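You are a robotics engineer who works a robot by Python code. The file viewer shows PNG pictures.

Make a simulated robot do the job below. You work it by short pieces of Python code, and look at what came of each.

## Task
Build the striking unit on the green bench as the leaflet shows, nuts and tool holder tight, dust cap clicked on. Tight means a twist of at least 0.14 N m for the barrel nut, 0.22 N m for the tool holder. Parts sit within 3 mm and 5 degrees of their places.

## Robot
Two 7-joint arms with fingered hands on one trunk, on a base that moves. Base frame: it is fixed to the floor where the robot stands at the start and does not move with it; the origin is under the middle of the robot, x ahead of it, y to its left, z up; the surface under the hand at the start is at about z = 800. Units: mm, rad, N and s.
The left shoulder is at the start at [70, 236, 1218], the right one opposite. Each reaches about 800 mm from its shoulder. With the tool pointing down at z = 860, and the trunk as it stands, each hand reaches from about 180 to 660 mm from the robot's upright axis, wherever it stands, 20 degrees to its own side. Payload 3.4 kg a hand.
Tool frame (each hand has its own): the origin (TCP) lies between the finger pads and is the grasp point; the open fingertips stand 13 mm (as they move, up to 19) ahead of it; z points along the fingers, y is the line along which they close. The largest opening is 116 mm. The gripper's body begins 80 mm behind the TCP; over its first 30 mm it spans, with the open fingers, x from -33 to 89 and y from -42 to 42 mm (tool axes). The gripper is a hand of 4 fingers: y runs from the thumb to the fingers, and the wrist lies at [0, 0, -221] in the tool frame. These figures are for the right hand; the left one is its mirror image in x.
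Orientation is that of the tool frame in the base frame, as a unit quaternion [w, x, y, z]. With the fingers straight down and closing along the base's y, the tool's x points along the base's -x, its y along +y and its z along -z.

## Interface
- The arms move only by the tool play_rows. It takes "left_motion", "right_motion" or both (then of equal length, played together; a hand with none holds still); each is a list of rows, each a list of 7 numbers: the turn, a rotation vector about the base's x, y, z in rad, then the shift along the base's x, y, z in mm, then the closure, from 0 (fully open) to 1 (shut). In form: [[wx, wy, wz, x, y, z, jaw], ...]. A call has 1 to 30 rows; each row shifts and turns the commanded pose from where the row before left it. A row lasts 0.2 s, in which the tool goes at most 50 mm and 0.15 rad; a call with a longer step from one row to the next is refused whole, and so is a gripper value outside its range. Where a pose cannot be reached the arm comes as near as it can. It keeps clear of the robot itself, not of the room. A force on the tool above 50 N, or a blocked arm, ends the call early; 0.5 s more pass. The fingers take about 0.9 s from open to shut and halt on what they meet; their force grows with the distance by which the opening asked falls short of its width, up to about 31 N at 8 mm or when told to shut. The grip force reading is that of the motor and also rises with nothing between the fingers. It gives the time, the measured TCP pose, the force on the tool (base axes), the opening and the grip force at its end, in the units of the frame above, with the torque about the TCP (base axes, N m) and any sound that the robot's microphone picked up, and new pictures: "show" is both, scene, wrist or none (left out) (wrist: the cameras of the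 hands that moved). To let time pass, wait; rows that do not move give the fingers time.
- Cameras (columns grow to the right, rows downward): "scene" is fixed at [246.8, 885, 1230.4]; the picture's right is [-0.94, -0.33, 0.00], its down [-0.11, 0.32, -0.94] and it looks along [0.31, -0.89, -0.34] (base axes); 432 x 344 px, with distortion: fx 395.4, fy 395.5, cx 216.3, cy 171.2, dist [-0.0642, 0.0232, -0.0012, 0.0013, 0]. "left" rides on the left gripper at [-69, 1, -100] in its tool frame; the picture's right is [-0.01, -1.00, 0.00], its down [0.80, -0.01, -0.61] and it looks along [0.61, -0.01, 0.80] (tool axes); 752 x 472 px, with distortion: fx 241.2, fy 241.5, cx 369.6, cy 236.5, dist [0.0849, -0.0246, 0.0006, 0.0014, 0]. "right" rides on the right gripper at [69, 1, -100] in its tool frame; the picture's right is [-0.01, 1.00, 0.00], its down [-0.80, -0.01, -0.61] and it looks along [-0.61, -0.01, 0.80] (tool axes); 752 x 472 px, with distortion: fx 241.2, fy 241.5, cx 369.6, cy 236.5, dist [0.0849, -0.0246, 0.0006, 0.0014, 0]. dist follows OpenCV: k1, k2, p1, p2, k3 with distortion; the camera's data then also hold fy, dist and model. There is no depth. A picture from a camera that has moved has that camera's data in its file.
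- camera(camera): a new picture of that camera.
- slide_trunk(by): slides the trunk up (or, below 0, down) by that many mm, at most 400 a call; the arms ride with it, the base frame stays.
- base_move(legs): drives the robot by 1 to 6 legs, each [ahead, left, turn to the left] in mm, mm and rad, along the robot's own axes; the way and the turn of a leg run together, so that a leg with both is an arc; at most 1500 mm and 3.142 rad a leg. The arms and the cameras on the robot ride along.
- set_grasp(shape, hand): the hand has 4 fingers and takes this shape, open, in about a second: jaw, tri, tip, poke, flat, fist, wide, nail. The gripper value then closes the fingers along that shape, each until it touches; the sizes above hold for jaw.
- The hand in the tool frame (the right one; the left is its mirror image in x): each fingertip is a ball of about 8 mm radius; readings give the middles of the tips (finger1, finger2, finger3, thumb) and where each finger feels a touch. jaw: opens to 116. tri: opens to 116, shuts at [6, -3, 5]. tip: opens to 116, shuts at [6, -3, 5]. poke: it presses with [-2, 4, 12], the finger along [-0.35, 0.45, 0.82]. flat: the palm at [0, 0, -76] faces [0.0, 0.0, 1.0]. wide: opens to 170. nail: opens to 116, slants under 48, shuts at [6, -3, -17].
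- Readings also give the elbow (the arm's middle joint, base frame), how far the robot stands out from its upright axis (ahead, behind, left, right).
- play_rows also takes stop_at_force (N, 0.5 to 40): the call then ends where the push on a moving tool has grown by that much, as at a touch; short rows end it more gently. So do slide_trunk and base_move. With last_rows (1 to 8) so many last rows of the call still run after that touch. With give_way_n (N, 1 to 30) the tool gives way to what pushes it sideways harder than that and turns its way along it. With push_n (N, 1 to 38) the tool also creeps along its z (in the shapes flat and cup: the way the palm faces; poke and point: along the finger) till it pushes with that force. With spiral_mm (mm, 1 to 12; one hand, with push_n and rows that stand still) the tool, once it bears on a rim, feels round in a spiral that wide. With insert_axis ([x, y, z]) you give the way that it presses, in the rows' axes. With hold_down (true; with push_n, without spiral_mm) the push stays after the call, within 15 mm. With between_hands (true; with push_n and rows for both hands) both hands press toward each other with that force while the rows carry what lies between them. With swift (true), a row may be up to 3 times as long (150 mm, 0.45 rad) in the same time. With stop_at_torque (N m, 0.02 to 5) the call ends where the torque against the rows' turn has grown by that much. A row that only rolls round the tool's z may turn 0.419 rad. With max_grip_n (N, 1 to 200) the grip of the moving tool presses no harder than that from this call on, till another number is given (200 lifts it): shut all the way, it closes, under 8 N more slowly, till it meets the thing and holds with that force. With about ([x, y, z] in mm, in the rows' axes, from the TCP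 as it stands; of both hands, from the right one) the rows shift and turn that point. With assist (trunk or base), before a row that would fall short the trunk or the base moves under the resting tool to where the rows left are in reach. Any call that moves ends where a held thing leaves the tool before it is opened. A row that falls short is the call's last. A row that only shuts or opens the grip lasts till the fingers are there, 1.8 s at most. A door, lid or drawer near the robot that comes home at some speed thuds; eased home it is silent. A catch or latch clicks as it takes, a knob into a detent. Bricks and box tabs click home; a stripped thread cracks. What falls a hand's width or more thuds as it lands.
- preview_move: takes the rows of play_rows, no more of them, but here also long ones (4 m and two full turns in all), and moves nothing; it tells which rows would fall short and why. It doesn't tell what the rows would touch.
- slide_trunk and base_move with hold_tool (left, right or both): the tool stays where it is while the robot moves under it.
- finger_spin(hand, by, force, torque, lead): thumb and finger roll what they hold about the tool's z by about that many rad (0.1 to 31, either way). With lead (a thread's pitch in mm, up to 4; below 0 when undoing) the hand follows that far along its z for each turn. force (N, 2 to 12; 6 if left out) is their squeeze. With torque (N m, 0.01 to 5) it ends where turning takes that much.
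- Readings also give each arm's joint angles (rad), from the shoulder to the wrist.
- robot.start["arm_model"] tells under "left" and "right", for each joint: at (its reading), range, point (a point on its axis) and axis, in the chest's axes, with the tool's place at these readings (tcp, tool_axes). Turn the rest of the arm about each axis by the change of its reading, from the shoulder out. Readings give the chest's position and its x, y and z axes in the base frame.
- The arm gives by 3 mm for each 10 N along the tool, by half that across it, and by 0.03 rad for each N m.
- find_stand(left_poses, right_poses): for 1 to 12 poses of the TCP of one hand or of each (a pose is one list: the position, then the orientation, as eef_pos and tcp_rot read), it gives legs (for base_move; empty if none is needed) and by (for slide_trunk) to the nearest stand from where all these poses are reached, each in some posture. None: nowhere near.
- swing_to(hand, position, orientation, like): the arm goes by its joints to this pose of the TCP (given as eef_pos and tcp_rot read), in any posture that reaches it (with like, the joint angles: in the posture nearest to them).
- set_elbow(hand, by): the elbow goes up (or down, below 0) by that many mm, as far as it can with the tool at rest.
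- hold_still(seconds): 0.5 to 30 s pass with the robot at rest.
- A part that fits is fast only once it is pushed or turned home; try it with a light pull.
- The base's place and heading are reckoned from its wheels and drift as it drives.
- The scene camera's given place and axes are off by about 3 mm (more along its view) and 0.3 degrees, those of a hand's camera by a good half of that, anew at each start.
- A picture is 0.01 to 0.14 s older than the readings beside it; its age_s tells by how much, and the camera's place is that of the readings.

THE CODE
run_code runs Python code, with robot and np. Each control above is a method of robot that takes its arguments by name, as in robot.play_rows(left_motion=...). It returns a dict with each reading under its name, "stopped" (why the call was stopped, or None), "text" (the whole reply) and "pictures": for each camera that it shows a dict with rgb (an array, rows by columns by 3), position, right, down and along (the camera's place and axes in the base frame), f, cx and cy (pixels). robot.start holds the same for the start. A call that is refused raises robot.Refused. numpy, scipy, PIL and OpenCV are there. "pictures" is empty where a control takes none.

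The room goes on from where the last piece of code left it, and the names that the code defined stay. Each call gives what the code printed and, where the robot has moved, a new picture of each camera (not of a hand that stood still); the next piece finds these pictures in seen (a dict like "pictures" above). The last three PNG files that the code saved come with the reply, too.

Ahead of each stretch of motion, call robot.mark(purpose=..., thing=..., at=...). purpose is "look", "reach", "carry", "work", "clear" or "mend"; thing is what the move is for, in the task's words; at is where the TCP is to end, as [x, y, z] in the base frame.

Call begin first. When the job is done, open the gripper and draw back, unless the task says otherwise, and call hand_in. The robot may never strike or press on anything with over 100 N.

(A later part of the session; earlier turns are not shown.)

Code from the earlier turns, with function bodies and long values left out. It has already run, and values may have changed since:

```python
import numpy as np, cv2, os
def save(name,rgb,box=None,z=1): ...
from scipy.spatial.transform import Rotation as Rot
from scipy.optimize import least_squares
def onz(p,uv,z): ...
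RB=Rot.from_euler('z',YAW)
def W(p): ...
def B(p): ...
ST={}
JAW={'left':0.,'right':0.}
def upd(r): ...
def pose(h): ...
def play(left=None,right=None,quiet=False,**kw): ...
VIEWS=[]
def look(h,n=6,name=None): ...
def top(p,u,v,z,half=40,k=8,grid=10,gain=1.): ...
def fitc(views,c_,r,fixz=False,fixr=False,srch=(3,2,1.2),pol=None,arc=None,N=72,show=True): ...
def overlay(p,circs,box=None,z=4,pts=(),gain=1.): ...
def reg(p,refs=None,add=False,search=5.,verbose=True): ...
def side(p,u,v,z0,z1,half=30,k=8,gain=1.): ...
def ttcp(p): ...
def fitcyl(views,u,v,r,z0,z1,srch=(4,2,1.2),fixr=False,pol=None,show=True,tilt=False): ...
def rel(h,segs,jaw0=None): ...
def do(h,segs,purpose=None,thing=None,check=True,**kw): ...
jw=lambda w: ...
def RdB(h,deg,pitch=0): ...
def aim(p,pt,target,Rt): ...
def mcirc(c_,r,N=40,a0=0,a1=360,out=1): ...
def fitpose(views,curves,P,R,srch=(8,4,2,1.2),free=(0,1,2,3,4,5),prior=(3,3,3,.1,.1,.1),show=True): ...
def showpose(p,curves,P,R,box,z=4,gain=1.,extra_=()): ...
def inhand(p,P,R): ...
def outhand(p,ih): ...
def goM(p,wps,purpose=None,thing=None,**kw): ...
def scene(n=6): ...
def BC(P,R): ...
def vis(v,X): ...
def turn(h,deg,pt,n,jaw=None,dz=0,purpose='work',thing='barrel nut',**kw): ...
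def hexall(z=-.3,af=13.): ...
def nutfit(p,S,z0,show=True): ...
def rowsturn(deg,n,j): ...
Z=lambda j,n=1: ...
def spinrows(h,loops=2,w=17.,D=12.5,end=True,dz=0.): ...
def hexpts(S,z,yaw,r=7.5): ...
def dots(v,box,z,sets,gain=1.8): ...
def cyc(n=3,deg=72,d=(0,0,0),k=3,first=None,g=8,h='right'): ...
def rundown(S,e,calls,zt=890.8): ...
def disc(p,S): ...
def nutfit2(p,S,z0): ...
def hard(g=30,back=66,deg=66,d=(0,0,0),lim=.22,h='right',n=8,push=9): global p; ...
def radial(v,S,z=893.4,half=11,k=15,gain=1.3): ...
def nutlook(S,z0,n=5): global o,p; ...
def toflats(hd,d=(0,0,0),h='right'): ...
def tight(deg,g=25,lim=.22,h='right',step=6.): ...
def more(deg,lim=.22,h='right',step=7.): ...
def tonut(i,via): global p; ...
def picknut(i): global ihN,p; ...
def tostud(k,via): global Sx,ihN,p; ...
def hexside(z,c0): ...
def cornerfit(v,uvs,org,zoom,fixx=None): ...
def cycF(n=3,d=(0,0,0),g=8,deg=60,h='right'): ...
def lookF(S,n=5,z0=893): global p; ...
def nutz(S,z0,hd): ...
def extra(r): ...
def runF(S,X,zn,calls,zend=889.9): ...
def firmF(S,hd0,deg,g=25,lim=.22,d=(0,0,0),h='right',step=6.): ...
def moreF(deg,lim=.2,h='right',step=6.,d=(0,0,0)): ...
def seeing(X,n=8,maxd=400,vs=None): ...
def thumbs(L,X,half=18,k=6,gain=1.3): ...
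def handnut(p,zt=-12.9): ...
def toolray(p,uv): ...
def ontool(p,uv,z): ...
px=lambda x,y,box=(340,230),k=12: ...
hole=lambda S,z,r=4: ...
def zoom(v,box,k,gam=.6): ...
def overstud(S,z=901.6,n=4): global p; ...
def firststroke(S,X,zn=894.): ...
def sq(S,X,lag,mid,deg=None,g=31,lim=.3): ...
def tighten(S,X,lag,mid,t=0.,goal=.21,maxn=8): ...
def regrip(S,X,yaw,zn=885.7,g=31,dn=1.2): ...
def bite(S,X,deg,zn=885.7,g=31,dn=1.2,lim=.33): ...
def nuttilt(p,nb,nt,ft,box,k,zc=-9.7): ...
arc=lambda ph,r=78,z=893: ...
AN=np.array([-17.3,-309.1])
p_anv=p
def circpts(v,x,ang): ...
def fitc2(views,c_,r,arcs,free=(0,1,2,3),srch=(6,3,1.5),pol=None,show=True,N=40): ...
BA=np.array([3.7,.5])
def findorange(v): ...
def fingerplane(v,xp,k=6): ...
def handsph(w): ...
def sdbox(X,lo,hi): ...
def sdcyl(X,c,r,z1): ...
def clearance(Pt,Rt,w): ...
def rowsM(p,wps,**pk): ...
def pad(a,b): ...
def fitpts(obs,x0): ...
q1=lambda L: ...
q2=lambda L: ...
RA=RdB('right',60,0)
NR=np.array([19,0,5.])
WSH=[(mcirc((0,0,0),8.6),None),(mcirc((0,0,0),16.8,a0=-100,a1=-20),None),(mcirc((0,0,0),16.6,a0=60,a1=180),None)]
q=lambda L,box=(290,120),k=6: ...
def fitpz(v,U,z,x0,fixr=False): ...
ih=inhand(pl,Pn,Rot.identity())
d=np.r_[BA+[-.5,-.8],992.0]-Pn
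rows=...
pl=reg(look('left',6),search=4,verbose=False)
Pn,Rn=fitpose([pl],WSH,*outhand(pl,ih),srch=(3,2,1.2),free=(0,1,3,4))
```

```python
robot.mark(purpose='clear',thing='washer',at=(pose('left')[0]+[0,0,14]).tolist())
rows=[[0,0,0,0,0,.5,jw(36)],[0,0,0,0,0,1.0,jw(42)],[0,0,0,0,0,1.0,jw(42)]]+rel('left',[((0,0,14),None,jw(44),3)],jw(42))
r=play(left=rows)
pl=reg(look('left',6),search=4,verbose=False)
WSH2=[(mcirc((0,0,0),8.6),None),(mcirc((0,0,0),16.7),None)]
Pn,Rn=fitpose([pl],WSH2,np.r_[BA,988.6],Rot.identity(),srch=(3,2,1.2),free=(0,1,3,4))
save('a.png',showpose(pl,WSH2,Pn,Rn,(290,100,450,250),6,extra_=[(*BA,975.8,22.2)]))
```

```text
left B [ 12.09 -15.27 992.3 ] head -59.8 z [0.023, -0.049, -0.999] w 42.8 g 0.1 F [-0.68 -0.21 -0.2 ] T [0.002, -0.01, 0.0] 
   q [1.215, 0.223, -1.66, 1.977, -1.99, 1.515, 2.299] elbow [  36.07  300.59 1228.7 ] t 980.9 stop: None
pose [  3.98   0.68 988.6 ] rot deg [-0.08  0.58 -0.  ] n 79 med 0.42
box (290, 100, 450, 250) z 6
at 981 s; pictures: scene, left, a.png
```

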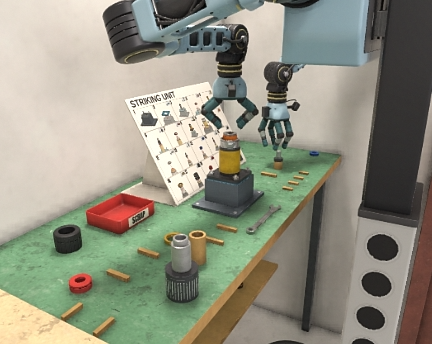

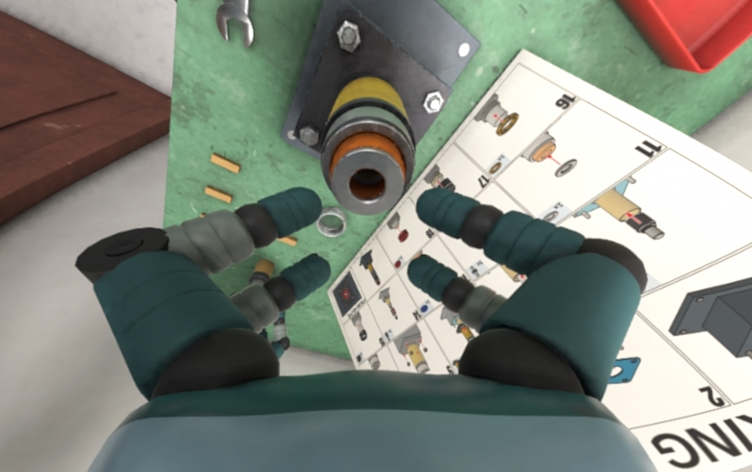

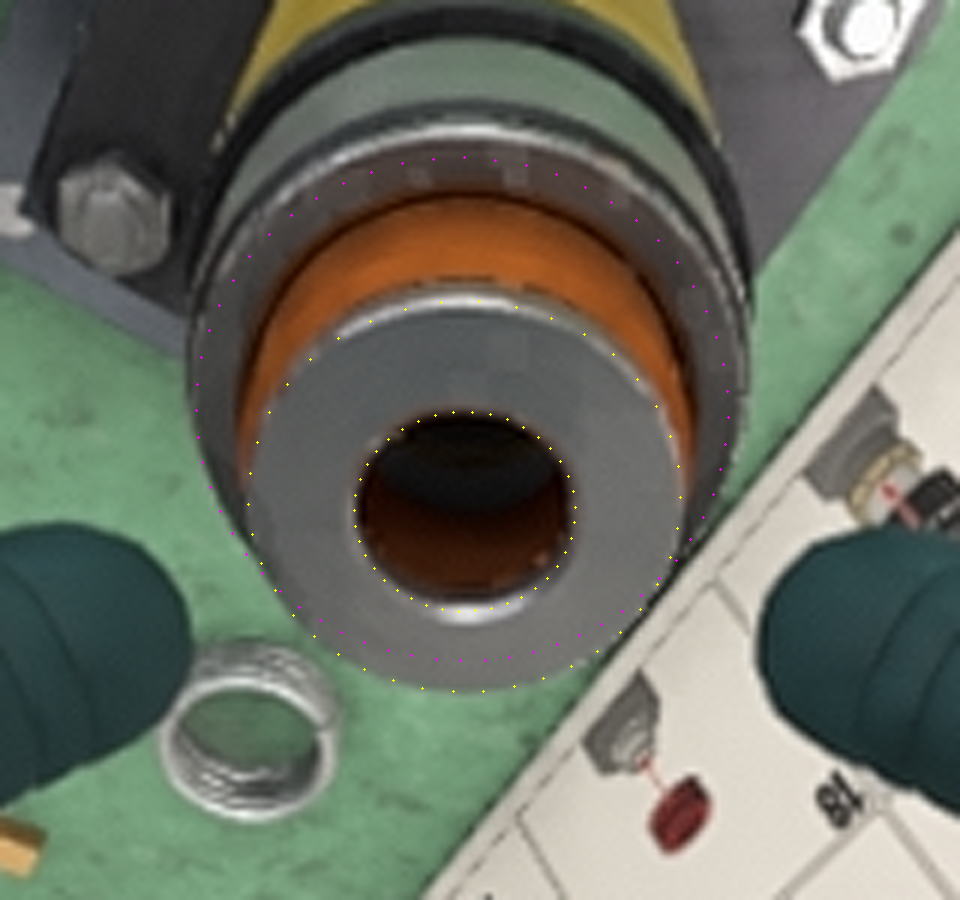

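```python
VD={v['name']:v for v in VIEWS if 'name' in v}
L=seeing(np.r_[-107,390,850],60,maxd=520);print([l[:3] for l in L])
sel=L[:48:4]
ims=[]
for d_,nm,uv,v in sel:
    im=side(v,-107,390,790,930,half=40,k=2.5,gain=1.4);cv2.putText(im,nm,(30,12),0,.45,(255,0,255),1);ims.append(im)
while len(ims)%6: ims.append(ims[0]*0)
save('a.png',np.vstack([np.hstack(ims[i:i+6]) for i in range(0,len(ims),6)]))
s=scene(8);save('s.png',side(s,-107,390,790,930,half=45,k=6))
```

```text
[(408, 'right242', [146, 223]), (408, 'right243', [131, 223]), (411, 'right108', [44, 303]), (412, 'right139', [18, 313]), (413, 'right134', [22, 313]), (414, 'right112', [31, 320]), (414, 'right121', [29, 320]), (414, 'right122', [28, 320]), (414, 'right123', [29, 319]), (414, 'right124', [31, 320]), (414, 'right126', [31, 317]), (414, 'right127', [31, 319]), (414, 'right140', [30, 306]), (415, 'right111', [36, 316]), (415, 'right120', [33, 317]), (415, 'right125', [32, 316]), (415, 'right147', [29, 320]), (416, 'right110', [41, 311]), (416, 'right117', [40, 313]), (416, 'right146', [68, 336]), (461, 'right207', [588, 240]), (463, 'right205', [642, 244]), (465, 'right198', [732, 255]), (465, 'right202', [723, 254]), (465, 'right203', [730, 255]), (492, 'right60', [600, 336]), (494, 'right58', [596, 333]), (502, 'right73', [599, 352]), (514, 'right75', [585, 334])]
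at 981 s; pictures: a.png, s.png
```

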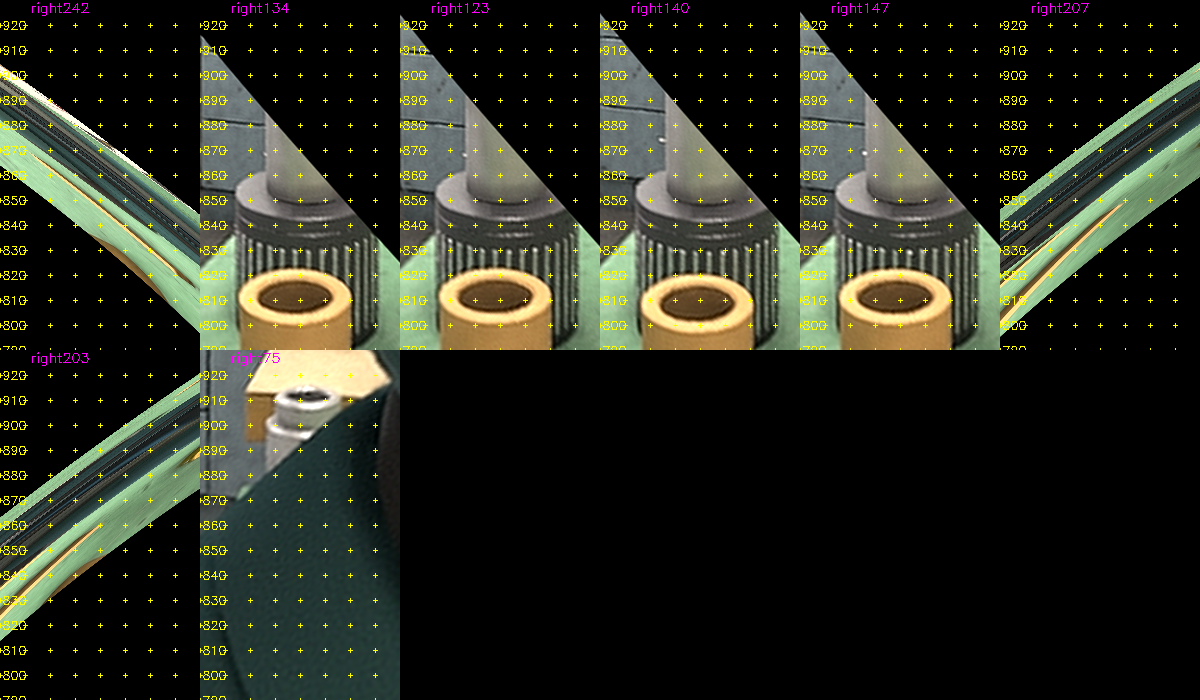

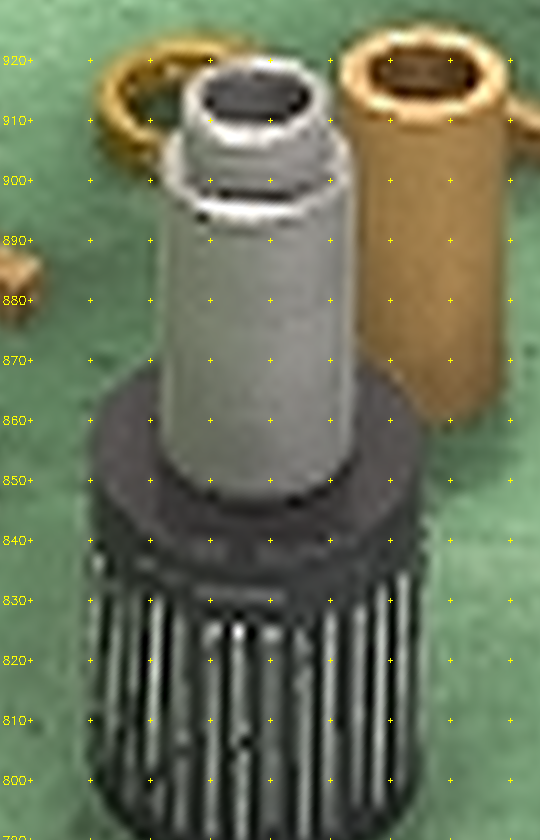

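```python
TH=np.array([-109.,388.]);RH=RdB('left',-32,0)
robot.mark(purpose='reach',thing='tool holder',at=W(np.r_[TH,905]).tolist())
upd(robot.set_grasp(shape='jaw',hand='left'));JAW['left']=0
pl=reg(look('left',3),search=4,verbose=False);P,R=ttcp(pl)
e=np.array([np.cos(np.radians(-32)),np.sin(np.radians(-32))])
r=goM(pl,[(P+[-5,18,18],None),([-10,190,985],RdB('left',-45,0)),(np.r_[TH+75*e,915],RH),(np.r_[TH,902],RH)],'reach','tool holder',pk=dict(step=38,smooth=18))
pl=reg(look('left',6),search=8);print(ttcp(pl)[0])
save('a.png',overlay(pl,[(*TH,914,12),(*TH,855,28),(*TH,803,28)],(270,60,470,290),4.5))
```

```text
left B [-109.56  388.3   902.6 ] head -32.6 z [0.003, 0.004, -1.0] w 115.6 g 0.1 F [ 0.74 -0.79  0.3 ] T [0.036, 0.026, 0.01] 
   q [0.962, 1.834, -2.007, 2.417, -2.386, 0.831, 1.88] elbow [-265.25  536.39 1342.9 ] t 985.3 stop: None
left285 reg n 1188 corr [ 2.03 -4.63 -0.15] [ 0.41 -0.19 -0.84] med 0.29
[-106.68  386.85  902.98]
box (270, 60, 470, 290) z 4.5
at 985 s; pictures: scene, left, a.png
```

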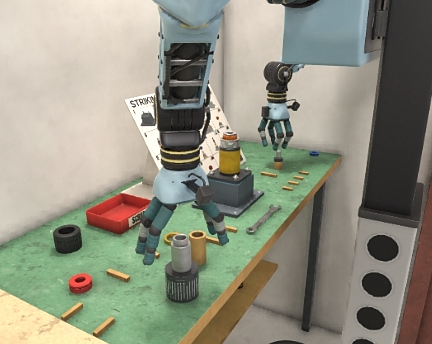

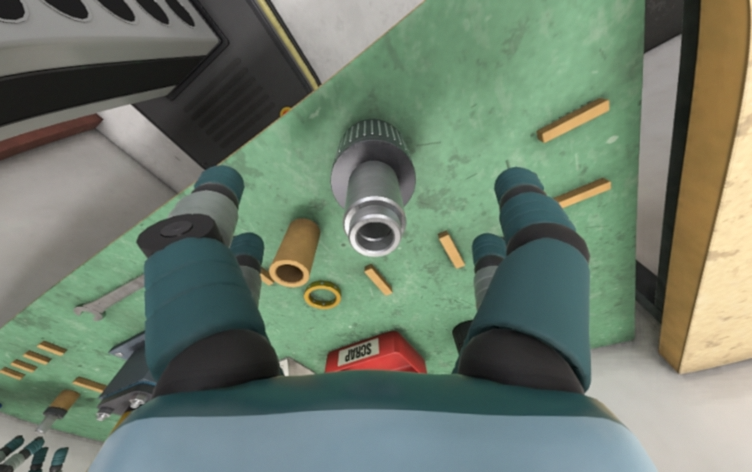

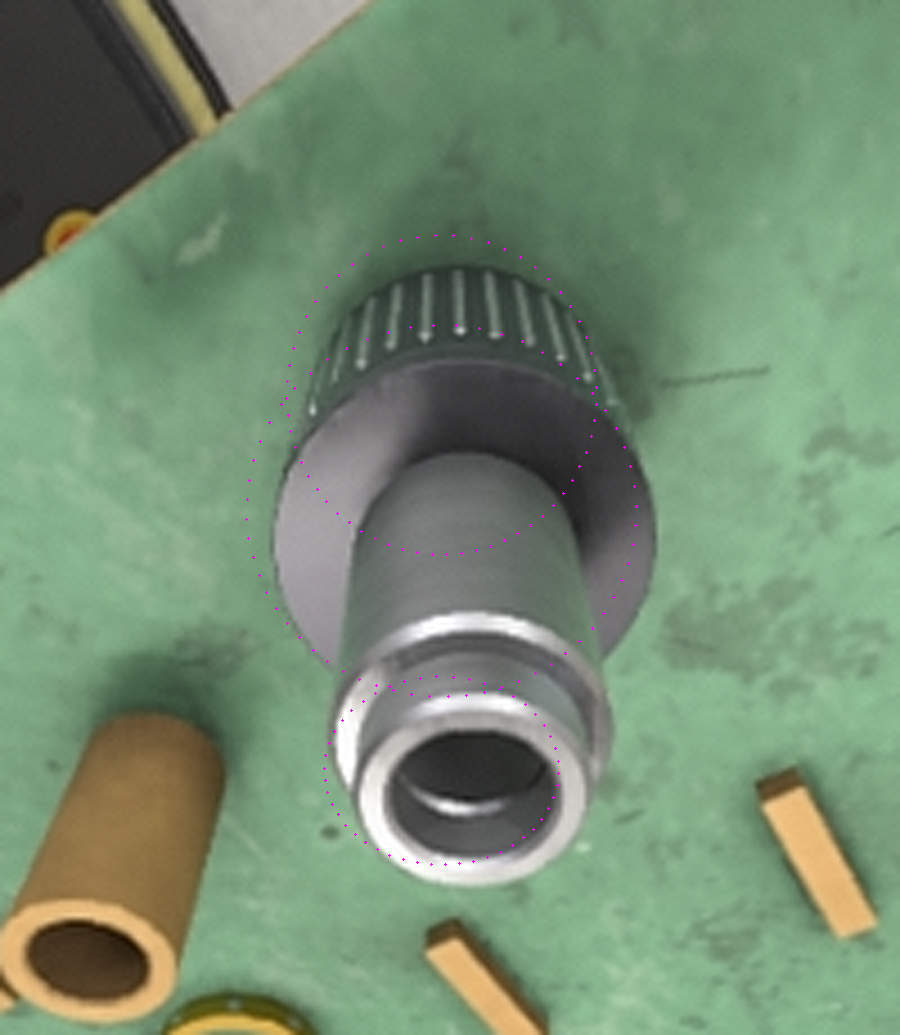

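```python
p_th=pl
p=reg(look('right',6),search=4);P,R=ttcp(p)
vs=[p,p_anv,VD['R21']]
xa=fitcyl(vs,*AN,8,843,858,srch=(2,1.5,1.2));xt=fitc(vs,np.r_[AN,864],6.6,srch=(1.5,1.2));xc=fitc([p,p_anv],np.r_[AN,839],14.4,srch=(2,1.2),arc=(180,100))
AN=xa[:2].copy()
d,w=aim(p,NR,np.r_[AN,853.5],RA);print(d)
r=do('right',[(d,w,jw(26),4),((0,0,0),None,None,1)],'reach','anvil')
p=reg(look('right',6),search=4);P,R=ttcp(p);X=P+R.apply(NR);print('pair',X,ST['right_fingertips'])
xa=fitcyl([p],*AN,8,843,858,srch=(2,1.5,1.2),fixr=True);xt=fitc([p],np.r_[AN,xt[2]],xt[3],srch=(1.5,1.2),fixz=True);print('off',xt[:2]-X[:2])
```

```text
right286 reg n 438 corr [ 2.24 -0.31 -0.76] [ 1.14 -0.88  0.16] med 0.28
axis [ -17.63 -308.41] dia 15.89 tilt deg [0. 0.] n 81 med 0.21
c [ -17.14 -309.12  864.04] dia 13.56 n 183 med 0.62
c [ -17.66 -308.95  838.53] dia 29.67 n 122 med 0.33
[ -1.08  -0.32 -30.79]
right B [ -10.74 -295.59  856.7 ] head 60.1 z [0.002, 0.001, -1.0] w 26.1 g 0.1 F [ 0.36  0.26 -0.2 ] T [-0.018, -0.013, -0.02] 
   q [0.967, 1.403, -1.869, 2.121, -2.236, 0.909, 1.494] elbow [-161.69 -473.71 1280.3 ] t 987.3 stop: None
right287 reg n 396 corr [ 3.35 -0.04  0.28] [ 1.3  -0.06  0.02] med 0.3
pair [ -17.94 -308.61  853.21] [[19.6, 21.3, 3.9], [-19.2, 22.8, 4.3], [-19.0, -20.6, 5.2], [18.8, -21.5, 5.8]]
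axis [ -17.6  -308.39] dia 16.00 tilt deg [0. 0.] n 29 med 0.09
c [ -17.39 -307.61  864.04] dia 13.55 n 67 med 0.22
off [0.55 1.  ]
at 987 s; pictures: scene, right
```

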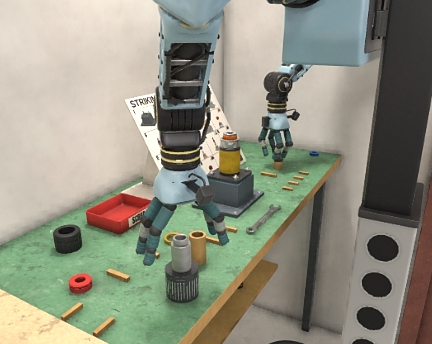

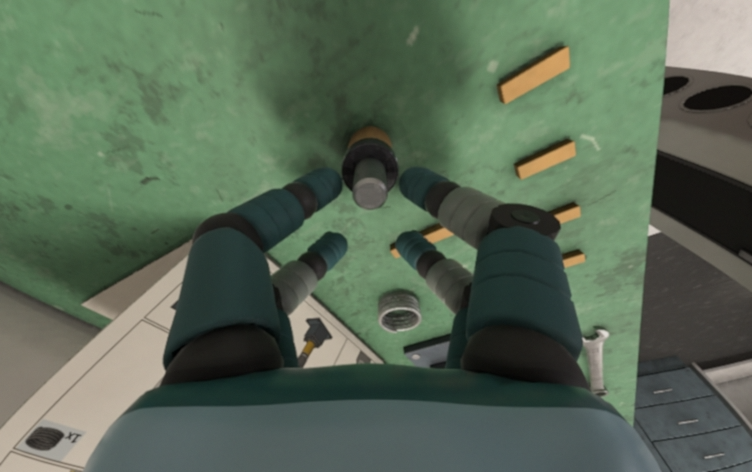

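```python
r=play(right=Z(1.,4),max_grip_n=14);print(ST['right_fingertips'])
p=reg(look('right',5),search=3,verbose=False)
ANV=[(mcirc((0,0,0),6.8),None),(mcirc((0,0,-25.5),14.7,a0=150,a1=330),None)]
Pn,Rn=fitpose([p],ANV,np.r_[AN,864],Rot.identity(),srch=(2,1.2),free=(0,1,3,4));ih=inhand(p,Pn,Rn);print(ih[0])
if ST['right_grasp_force']>11:
    r=do('right',[((0,0,42),None,None,6),((0,0,0),None,None,1)],'carry','anvil')
    p=reg(look('right',6),search=4);Pn,Rn=fitpose([p],ANV,*outhand(p,ih),srch=(3,2,1.2),free=(0,1,3,4));print(inhand(p,Pn,Rn)[0])
    save('a.png',showpose(p,ANV,Pn,Rn,(310,90,430,230),7,gain=1.6))
    s=scene(8);save('s.png',s['rgb'],box=(255,120,305,180),z=14)
```

```text
right B [ -10.81 -295.8   856.3 ] head 60.1 z [0.002, 0.001, -1.0] w 8.1 g 14.5 F [ 0.72 -0.09 -0.1 ] T [-0.01, -0.002, -0.02] 
   q [0.967, 1.403, -1.871, 2.121, -2.236, 0.908, 1.494] elbow [-161.69 -473.71 1280.3 ] t 989.1 stop: None
  > right_touch: [[18.6, 8.5, 3.3], -, -, [17.2, -8.2, 4.3]]
[[19.2, 12.9, 3.7], [-19.2, 4.2, 4.2], [-18.7, -6.3, 4.5], [18.9, -13.1, 3.6]]
pose [ -17.39 -307.47  864.  ] rot deg [ 0.01 -0.49 -0.  ] n 72 med 0.18
[17.31  0.36 -6.28]
right B [ -12.75 -295.1   899.5 ] head 60.1 z [0.002, 0.001, -1.0] w 8.1 g 14.0 F [-0.89  0.46 -1.9 ] T [0.021, -0.007, 0.03] 
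   q [1.014, 1.513, -1.813, 2.248, -2.166, 0.998, 1.442] elbow [-184.1  -479.25 1297.4 ] t 990.8 stop: None
  > right_touch: [[17.8, 8.2, 4.3], -, -, [17.7, -7.9, 4.3]]
right289 reg n 543 corr [ 2.94  0.51 -1.01] [ 0.32 -1.61  0.11] med 0.27
pose [ -18.04 -307.93  906.26] rot deg [-0.32 -0.58  0.02] n 73 med 0.22
[17.24  0.29 -6.28]
box (310, 90, 430, 230) z 7
at 991 s; pictures: scene, right, a.png, s.png
```

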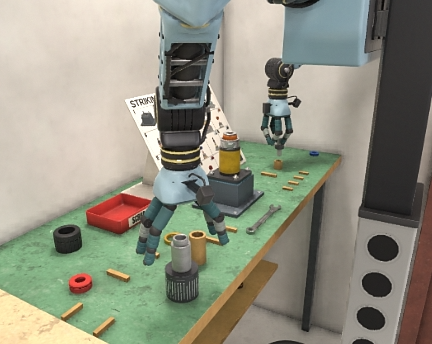

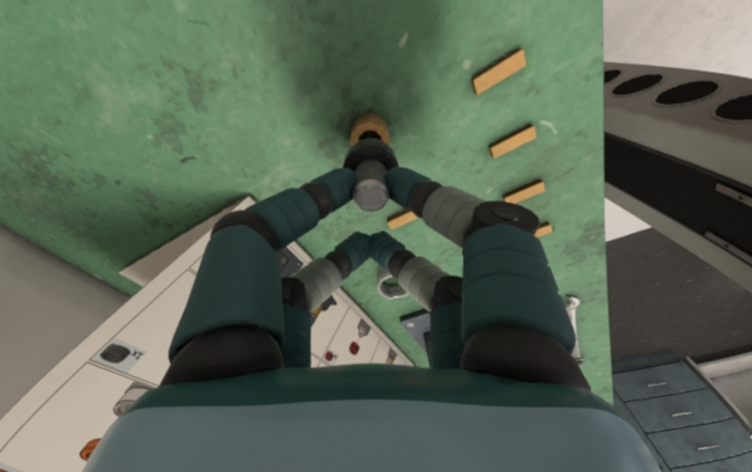

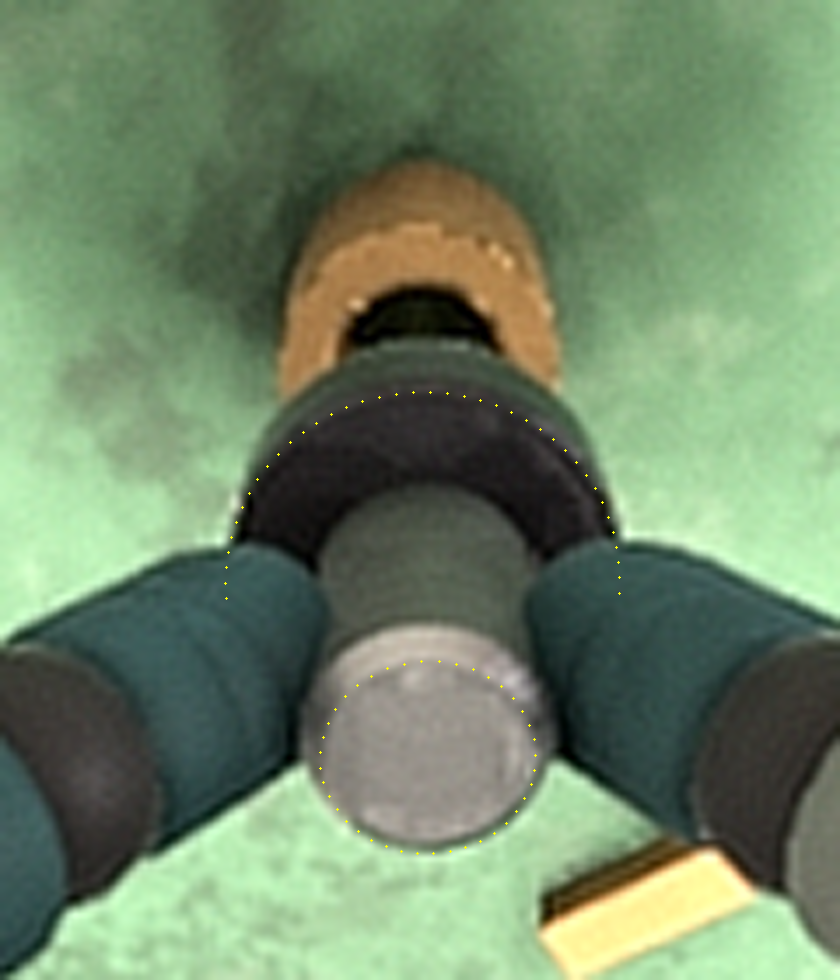

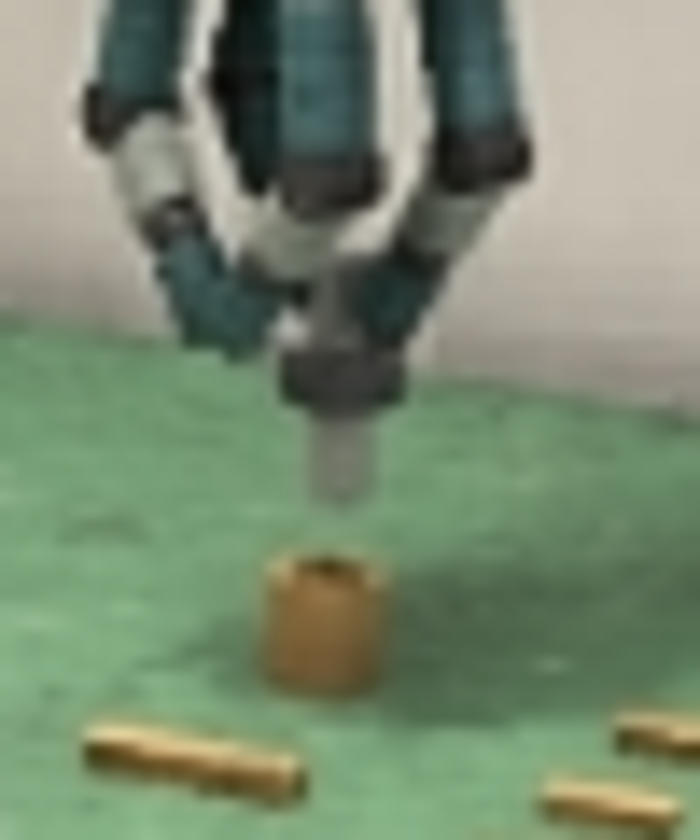

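```python
ih=inhand(p,Pn,Rn);P,R=ttcp(p)
Ph=np.r_[BA,988.6+60+11]-RA.apply(ih[0]);print(Ph)
r=goM(p,[([10,-235,965],None),([16,-110,1050],None),([14,-20,Ph[2]+3],None),(Ph,RA)],'carry','anvil',pk=dict(step=30,smooth=20))
p=reg(look('right',6),search=8);P,R=ttcp(p)
Pn,Rn=fitpose([p],ANV,*outhand(p,ih),srch=(3,2,1.2),free=(0,1,3,4));print(inhand(p,Pn,Rn)[0],'tip',Pn+Rn.apply([0,0,-60]))
save('a.png',showpose(p,ANV,Pn,Rn,(310,70,430,220),7,gain=1.4,extra_=[(*BA,988.6,16.7),(*BA,988.6,8.6),(*BA,975.8,22.2)]))
s=scene(8);save('s.png',s['rgb'],box=(208,95,252,155),z=14)
```

```text
[  12.57   15.29 1053.32]
right B [  10.32   12.61 1052.4 ] head 60.1 z [0.0, 0.0, -1.0] w 8.1 g 14.3 F [-0.17 -0.23 -1.9 ] T [0.013, -0.018, 0.01] 
   q [1.333, 0.419, -1.557, 2.185, -1.798, 1.628, 2.283] elbow [  37.37 -293.7  1263.7 ] t 994.1 stop: None
  > right_touch: [[18.0, 8.7, 3.7], -, -, [18.2, -8.3, 4.1]]
right290 reg n 554 corr [ 2.49 -2.24  0.45] [-0.5  -0.23 -0.41] med 0.3
pose [   4.65    0.42 1059.41] rot deg [-2.37  1.07  0.  ] n 73 med 0.11
[16.97  0.22 -6.28] tip [  3.53  -2.07 999.47]
box (310, 70, 430, 220) z 7
at 994 s; pictures: scene, right, a.png, s.png
```

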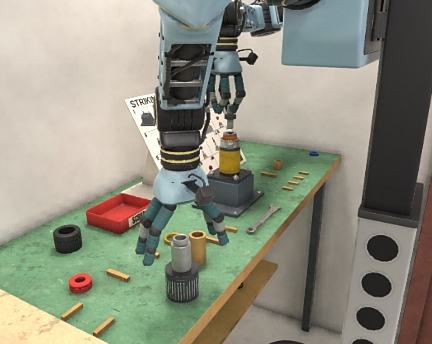

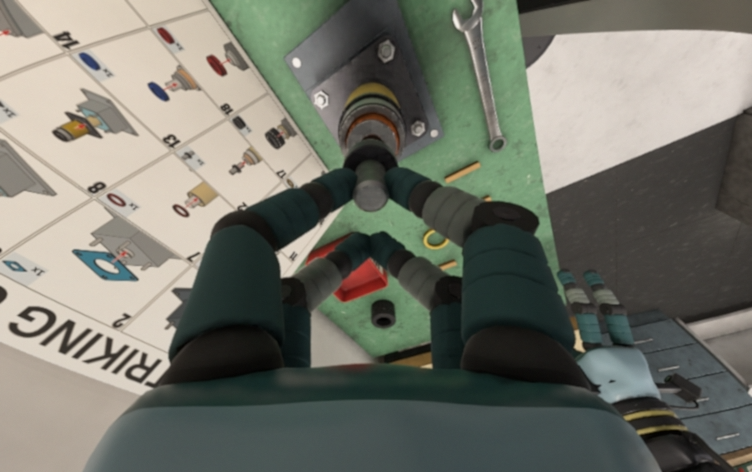

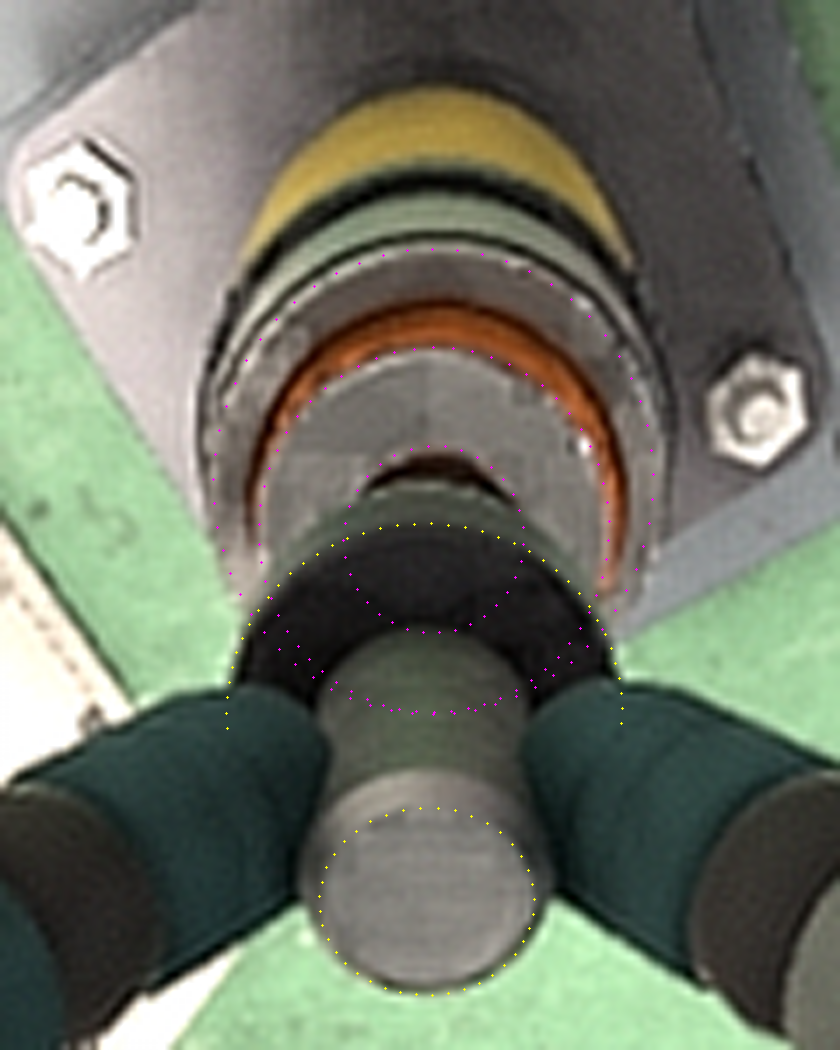

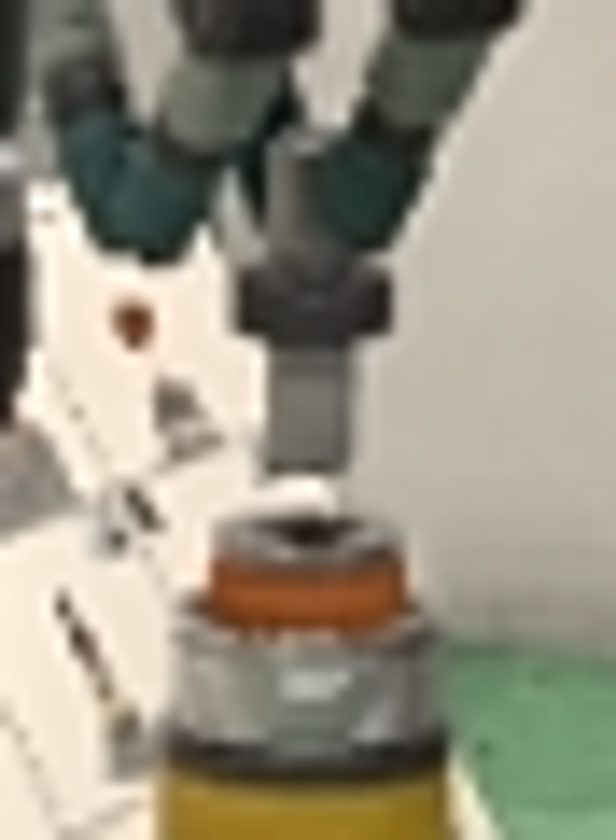

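```python
AH=np.array([18.0,.25,-6.28]);C=P+R.apply(AH);print(C)
d=np.r_[BA,988.6+60+2.5]-C
r=do('right',[(d,None,None,3),((0,0,0),None,None,1)],'carry','anvil')
p=reg(look('right',5),search=4,verbose=False);P,R=ttcp(p);C=P+R.apply(AH);print('top',C,'off',BA-C[:2])
r=do('right',[((*(BA-C[:2]),-1),None,None,1),((0,0,-7),None,None,4),((0,0,0),None,None,2)],'carry','anvil')
p=reg(look('right',5),search=4,verbose=False);P,R=ttcp(p);C=P+R.apply(AH);print('top',C,'off',BA-C[:2])
save('a.png',overlay(p,[(*BA,988.6,16.7),(*BA,975.8,22.2)],(310,80,430,220),7,gain=1.4))
s=scene(8);save('s.png',s['rgb'],box=(208,95,252,155),z=14)
```

```text
[   4.11   -0.46 1059.41]
right B [   9.63   14.42 1043.5 ] head 60.1 z [0.0, 0.0, -1.0] w 8.1 g 13.8 F [ 0.13 -0.18 -1.  ] T [0.021, -0.007, -0.02] 
   q [1.321, 0.419, -1.573, 2.182, -1.82, 1.614, 2.281] elbow [  38.74 -292.77 1259.7 ] t 995.8 stop: None
  > right_touch: [[18.0, 9.0, 4.2], -, -, [18.6, -8.3, 3.8]]
top [   3.7     0.15 1051.18] off [0.   0.35]
right B [   9.39   12.76 1036.1 ] head 60.1 z [0.0, 0.0, -1.0] w 8.1 g 14.4 F [ 0.18  0.13 -1.4 ] T [0.028, -0.046, 0.01] 
   q [1.307, 0.419, -1.59, 2.176, -1.843, 1.602, 2.279] elbow [  36.38 -291.33 1254.5 ] t 997.2 stop: None
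  > right_touch: [[17.7, 8.1, 3.6], -, -, [18.0, -8.4, 3.9]]
top [   3.02    0.33 1043.24] off [0.68 0.17]
box (310, 80, 430, 220) z 7
at 997 s; pictures: scene, right, a.png, s.png
```

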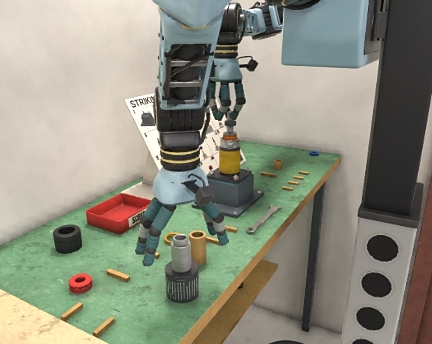

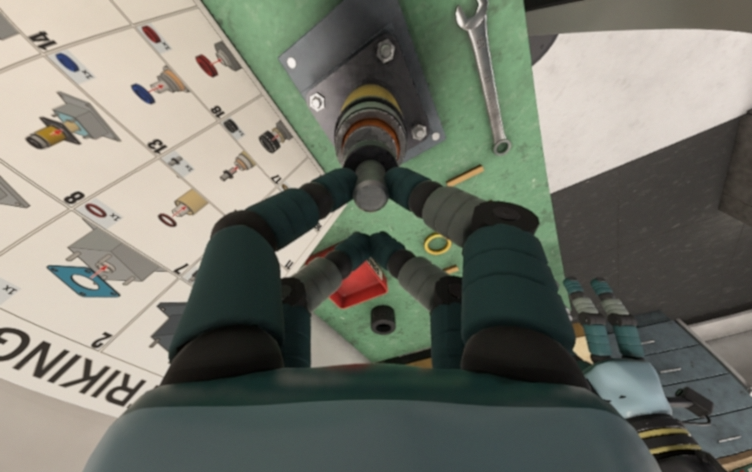

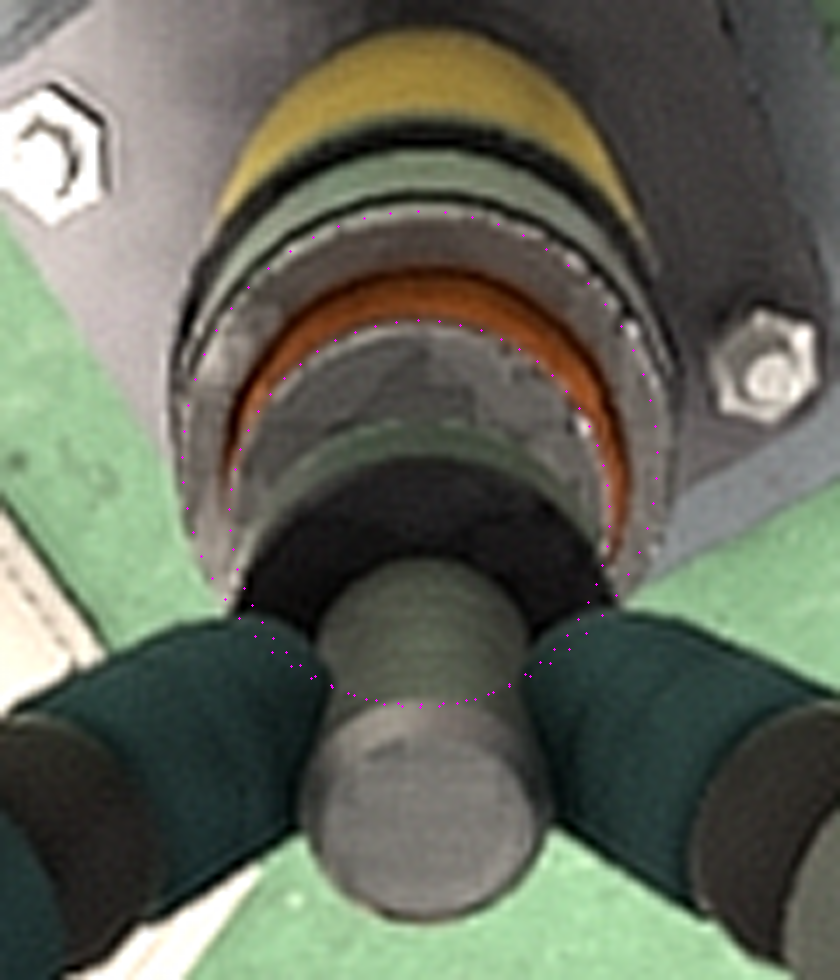

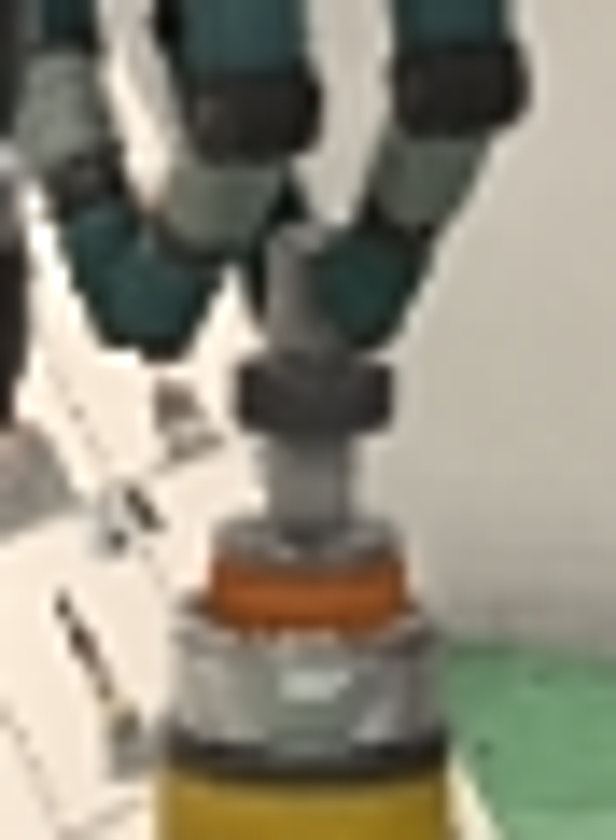

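```python
r=do('right',[((.6,.15,-4),None,None,2),((0,0,-12.5),None,None,4),((0,0,0),None,None,1)],'carry','anvil')
if abs(ST['right_wrist_force'][2])<4:
    r=play(right=Z(1.,6),push_n=2.5)
p=reg(look('right',5),search=4,verbose=False);P,R=ttcp(p);C=P+R.apply(AH);print('top',C,'off',BA-C[:2])
save('a.png',overlay(p,[(*BA,988.6,16.7),(*BA,975.8,22.2)],(310,90,430,230),7,gain=1.4))
s=scene(8);save('s.png',s['rgb'],box=(208,95,252,155),z=14)
```

```text
right B [  11.1    14.05 1018.9 ] head 60.1 z [0.0, 0.0, -1.0] w 7.7 g 13.6 F [ 0.41  0.57 -0.1 ] T [0.044, -0.023, -0.01] 
   q [1.283, 0.419, -1.623, 2.159, -1.887, 1.576, 2.271] elbow [  33.57 -294.62 1245.5 ] t 998.8 stop: None
  > right_touch: [[17.8, 7.1, 3.2], -, -, [18.4, -7.1, 3.4]]
right B [  11.32   14.59 1018.6 ] head 60.1 z [0.0, 0.0, -1.0] w 0.0 g 14.3 F [ 0.78 -1.09 -0.3 ] T [0.031, -0.005, -0.02] 
   q [1.283, 0.415, -1.623, 2.155, -1.887, 1.576, 2.271] elbow [  36.86 -290.54 1248.1 ] t 1000.2 stop: stopped in row 5 (right hand): the held thing left the tool; the commanded pose is now the measured one
  > stopped in row 5 (right hand): the held thing left the tool; the commanded pose is now the measured one
top [   3.49    0.85 1026.42] off [ 0.21 -0.35]
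box (310, 90, 430, 230) z 7
at 1000 s; pictures: scene, right, a.png, s.png
```

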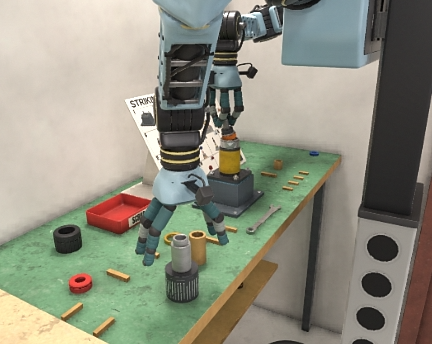

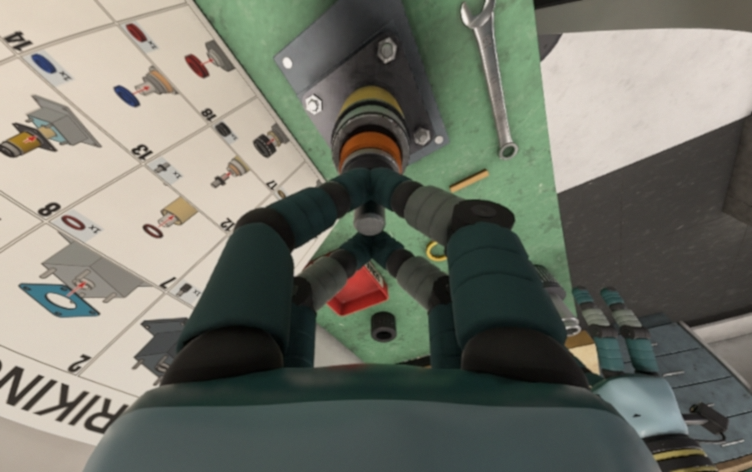

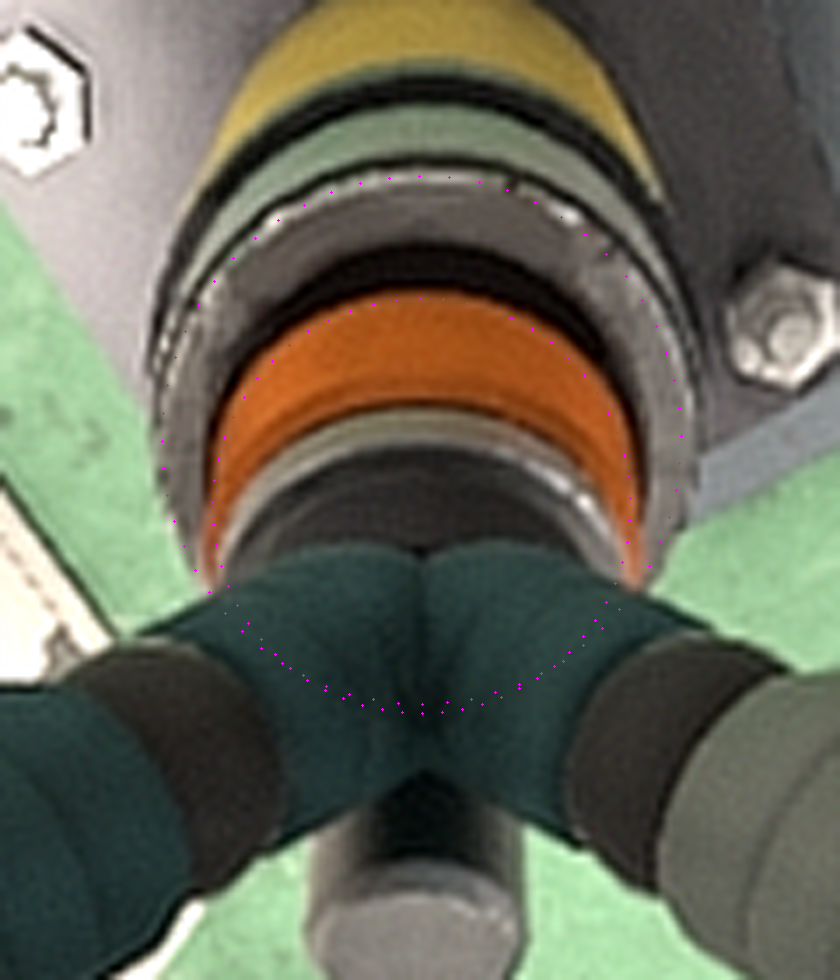

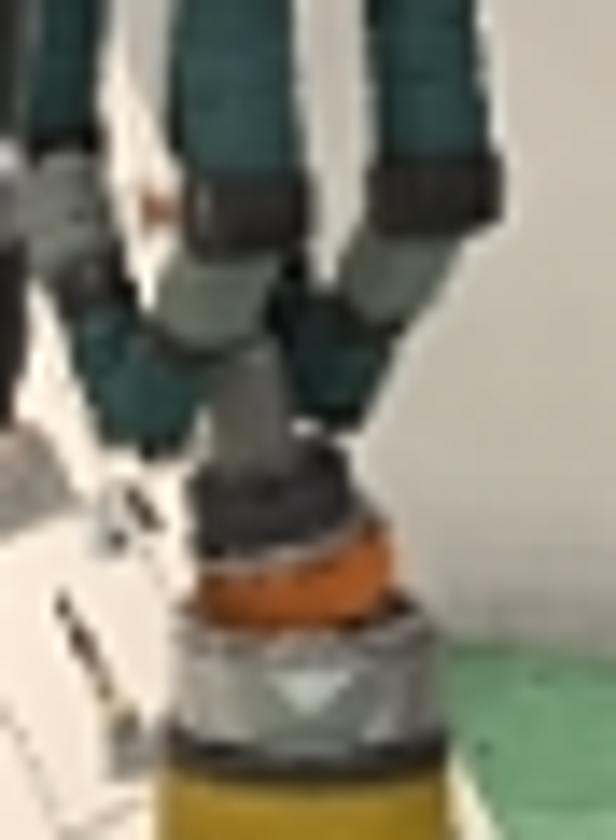

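```python
e=np.array([.5,.866,0])
r=do('right',[(-e*15,None,None,7),((0,0,0),None,None,2)],'mend','anvil')
p=reg(look('right',5),search=4,verbose=False)
save('a.png',overlay(p,[(*BA,988.6,16.7),(*BA,975.8,22.2),(*BA,1024,6.8)],(310,100,430,250),7,gain=1.4))
s=scene(8);save('s.png',s['rgb'],box=(208,95,252,155),z=14)
```

```text
right B [   2.53    1.93 1020.4 ] head 60.1 z [0.0, 0.0, -1.0] w 0.0 g 13.5 F [-0.36  0.96 -0.8 ] T [-0.01, -0.002, -0.01] 
   q [1.279, 0.461, -1.628, 2.21, -1.894, 1.578, 2.279] elbow [  32.4  -300.58 1250.9 ] t 1002.5 stop: None
box (310, 100, 430, 250) z 7
at 1002 s; pictures: scene, right, a.png, s.png
```

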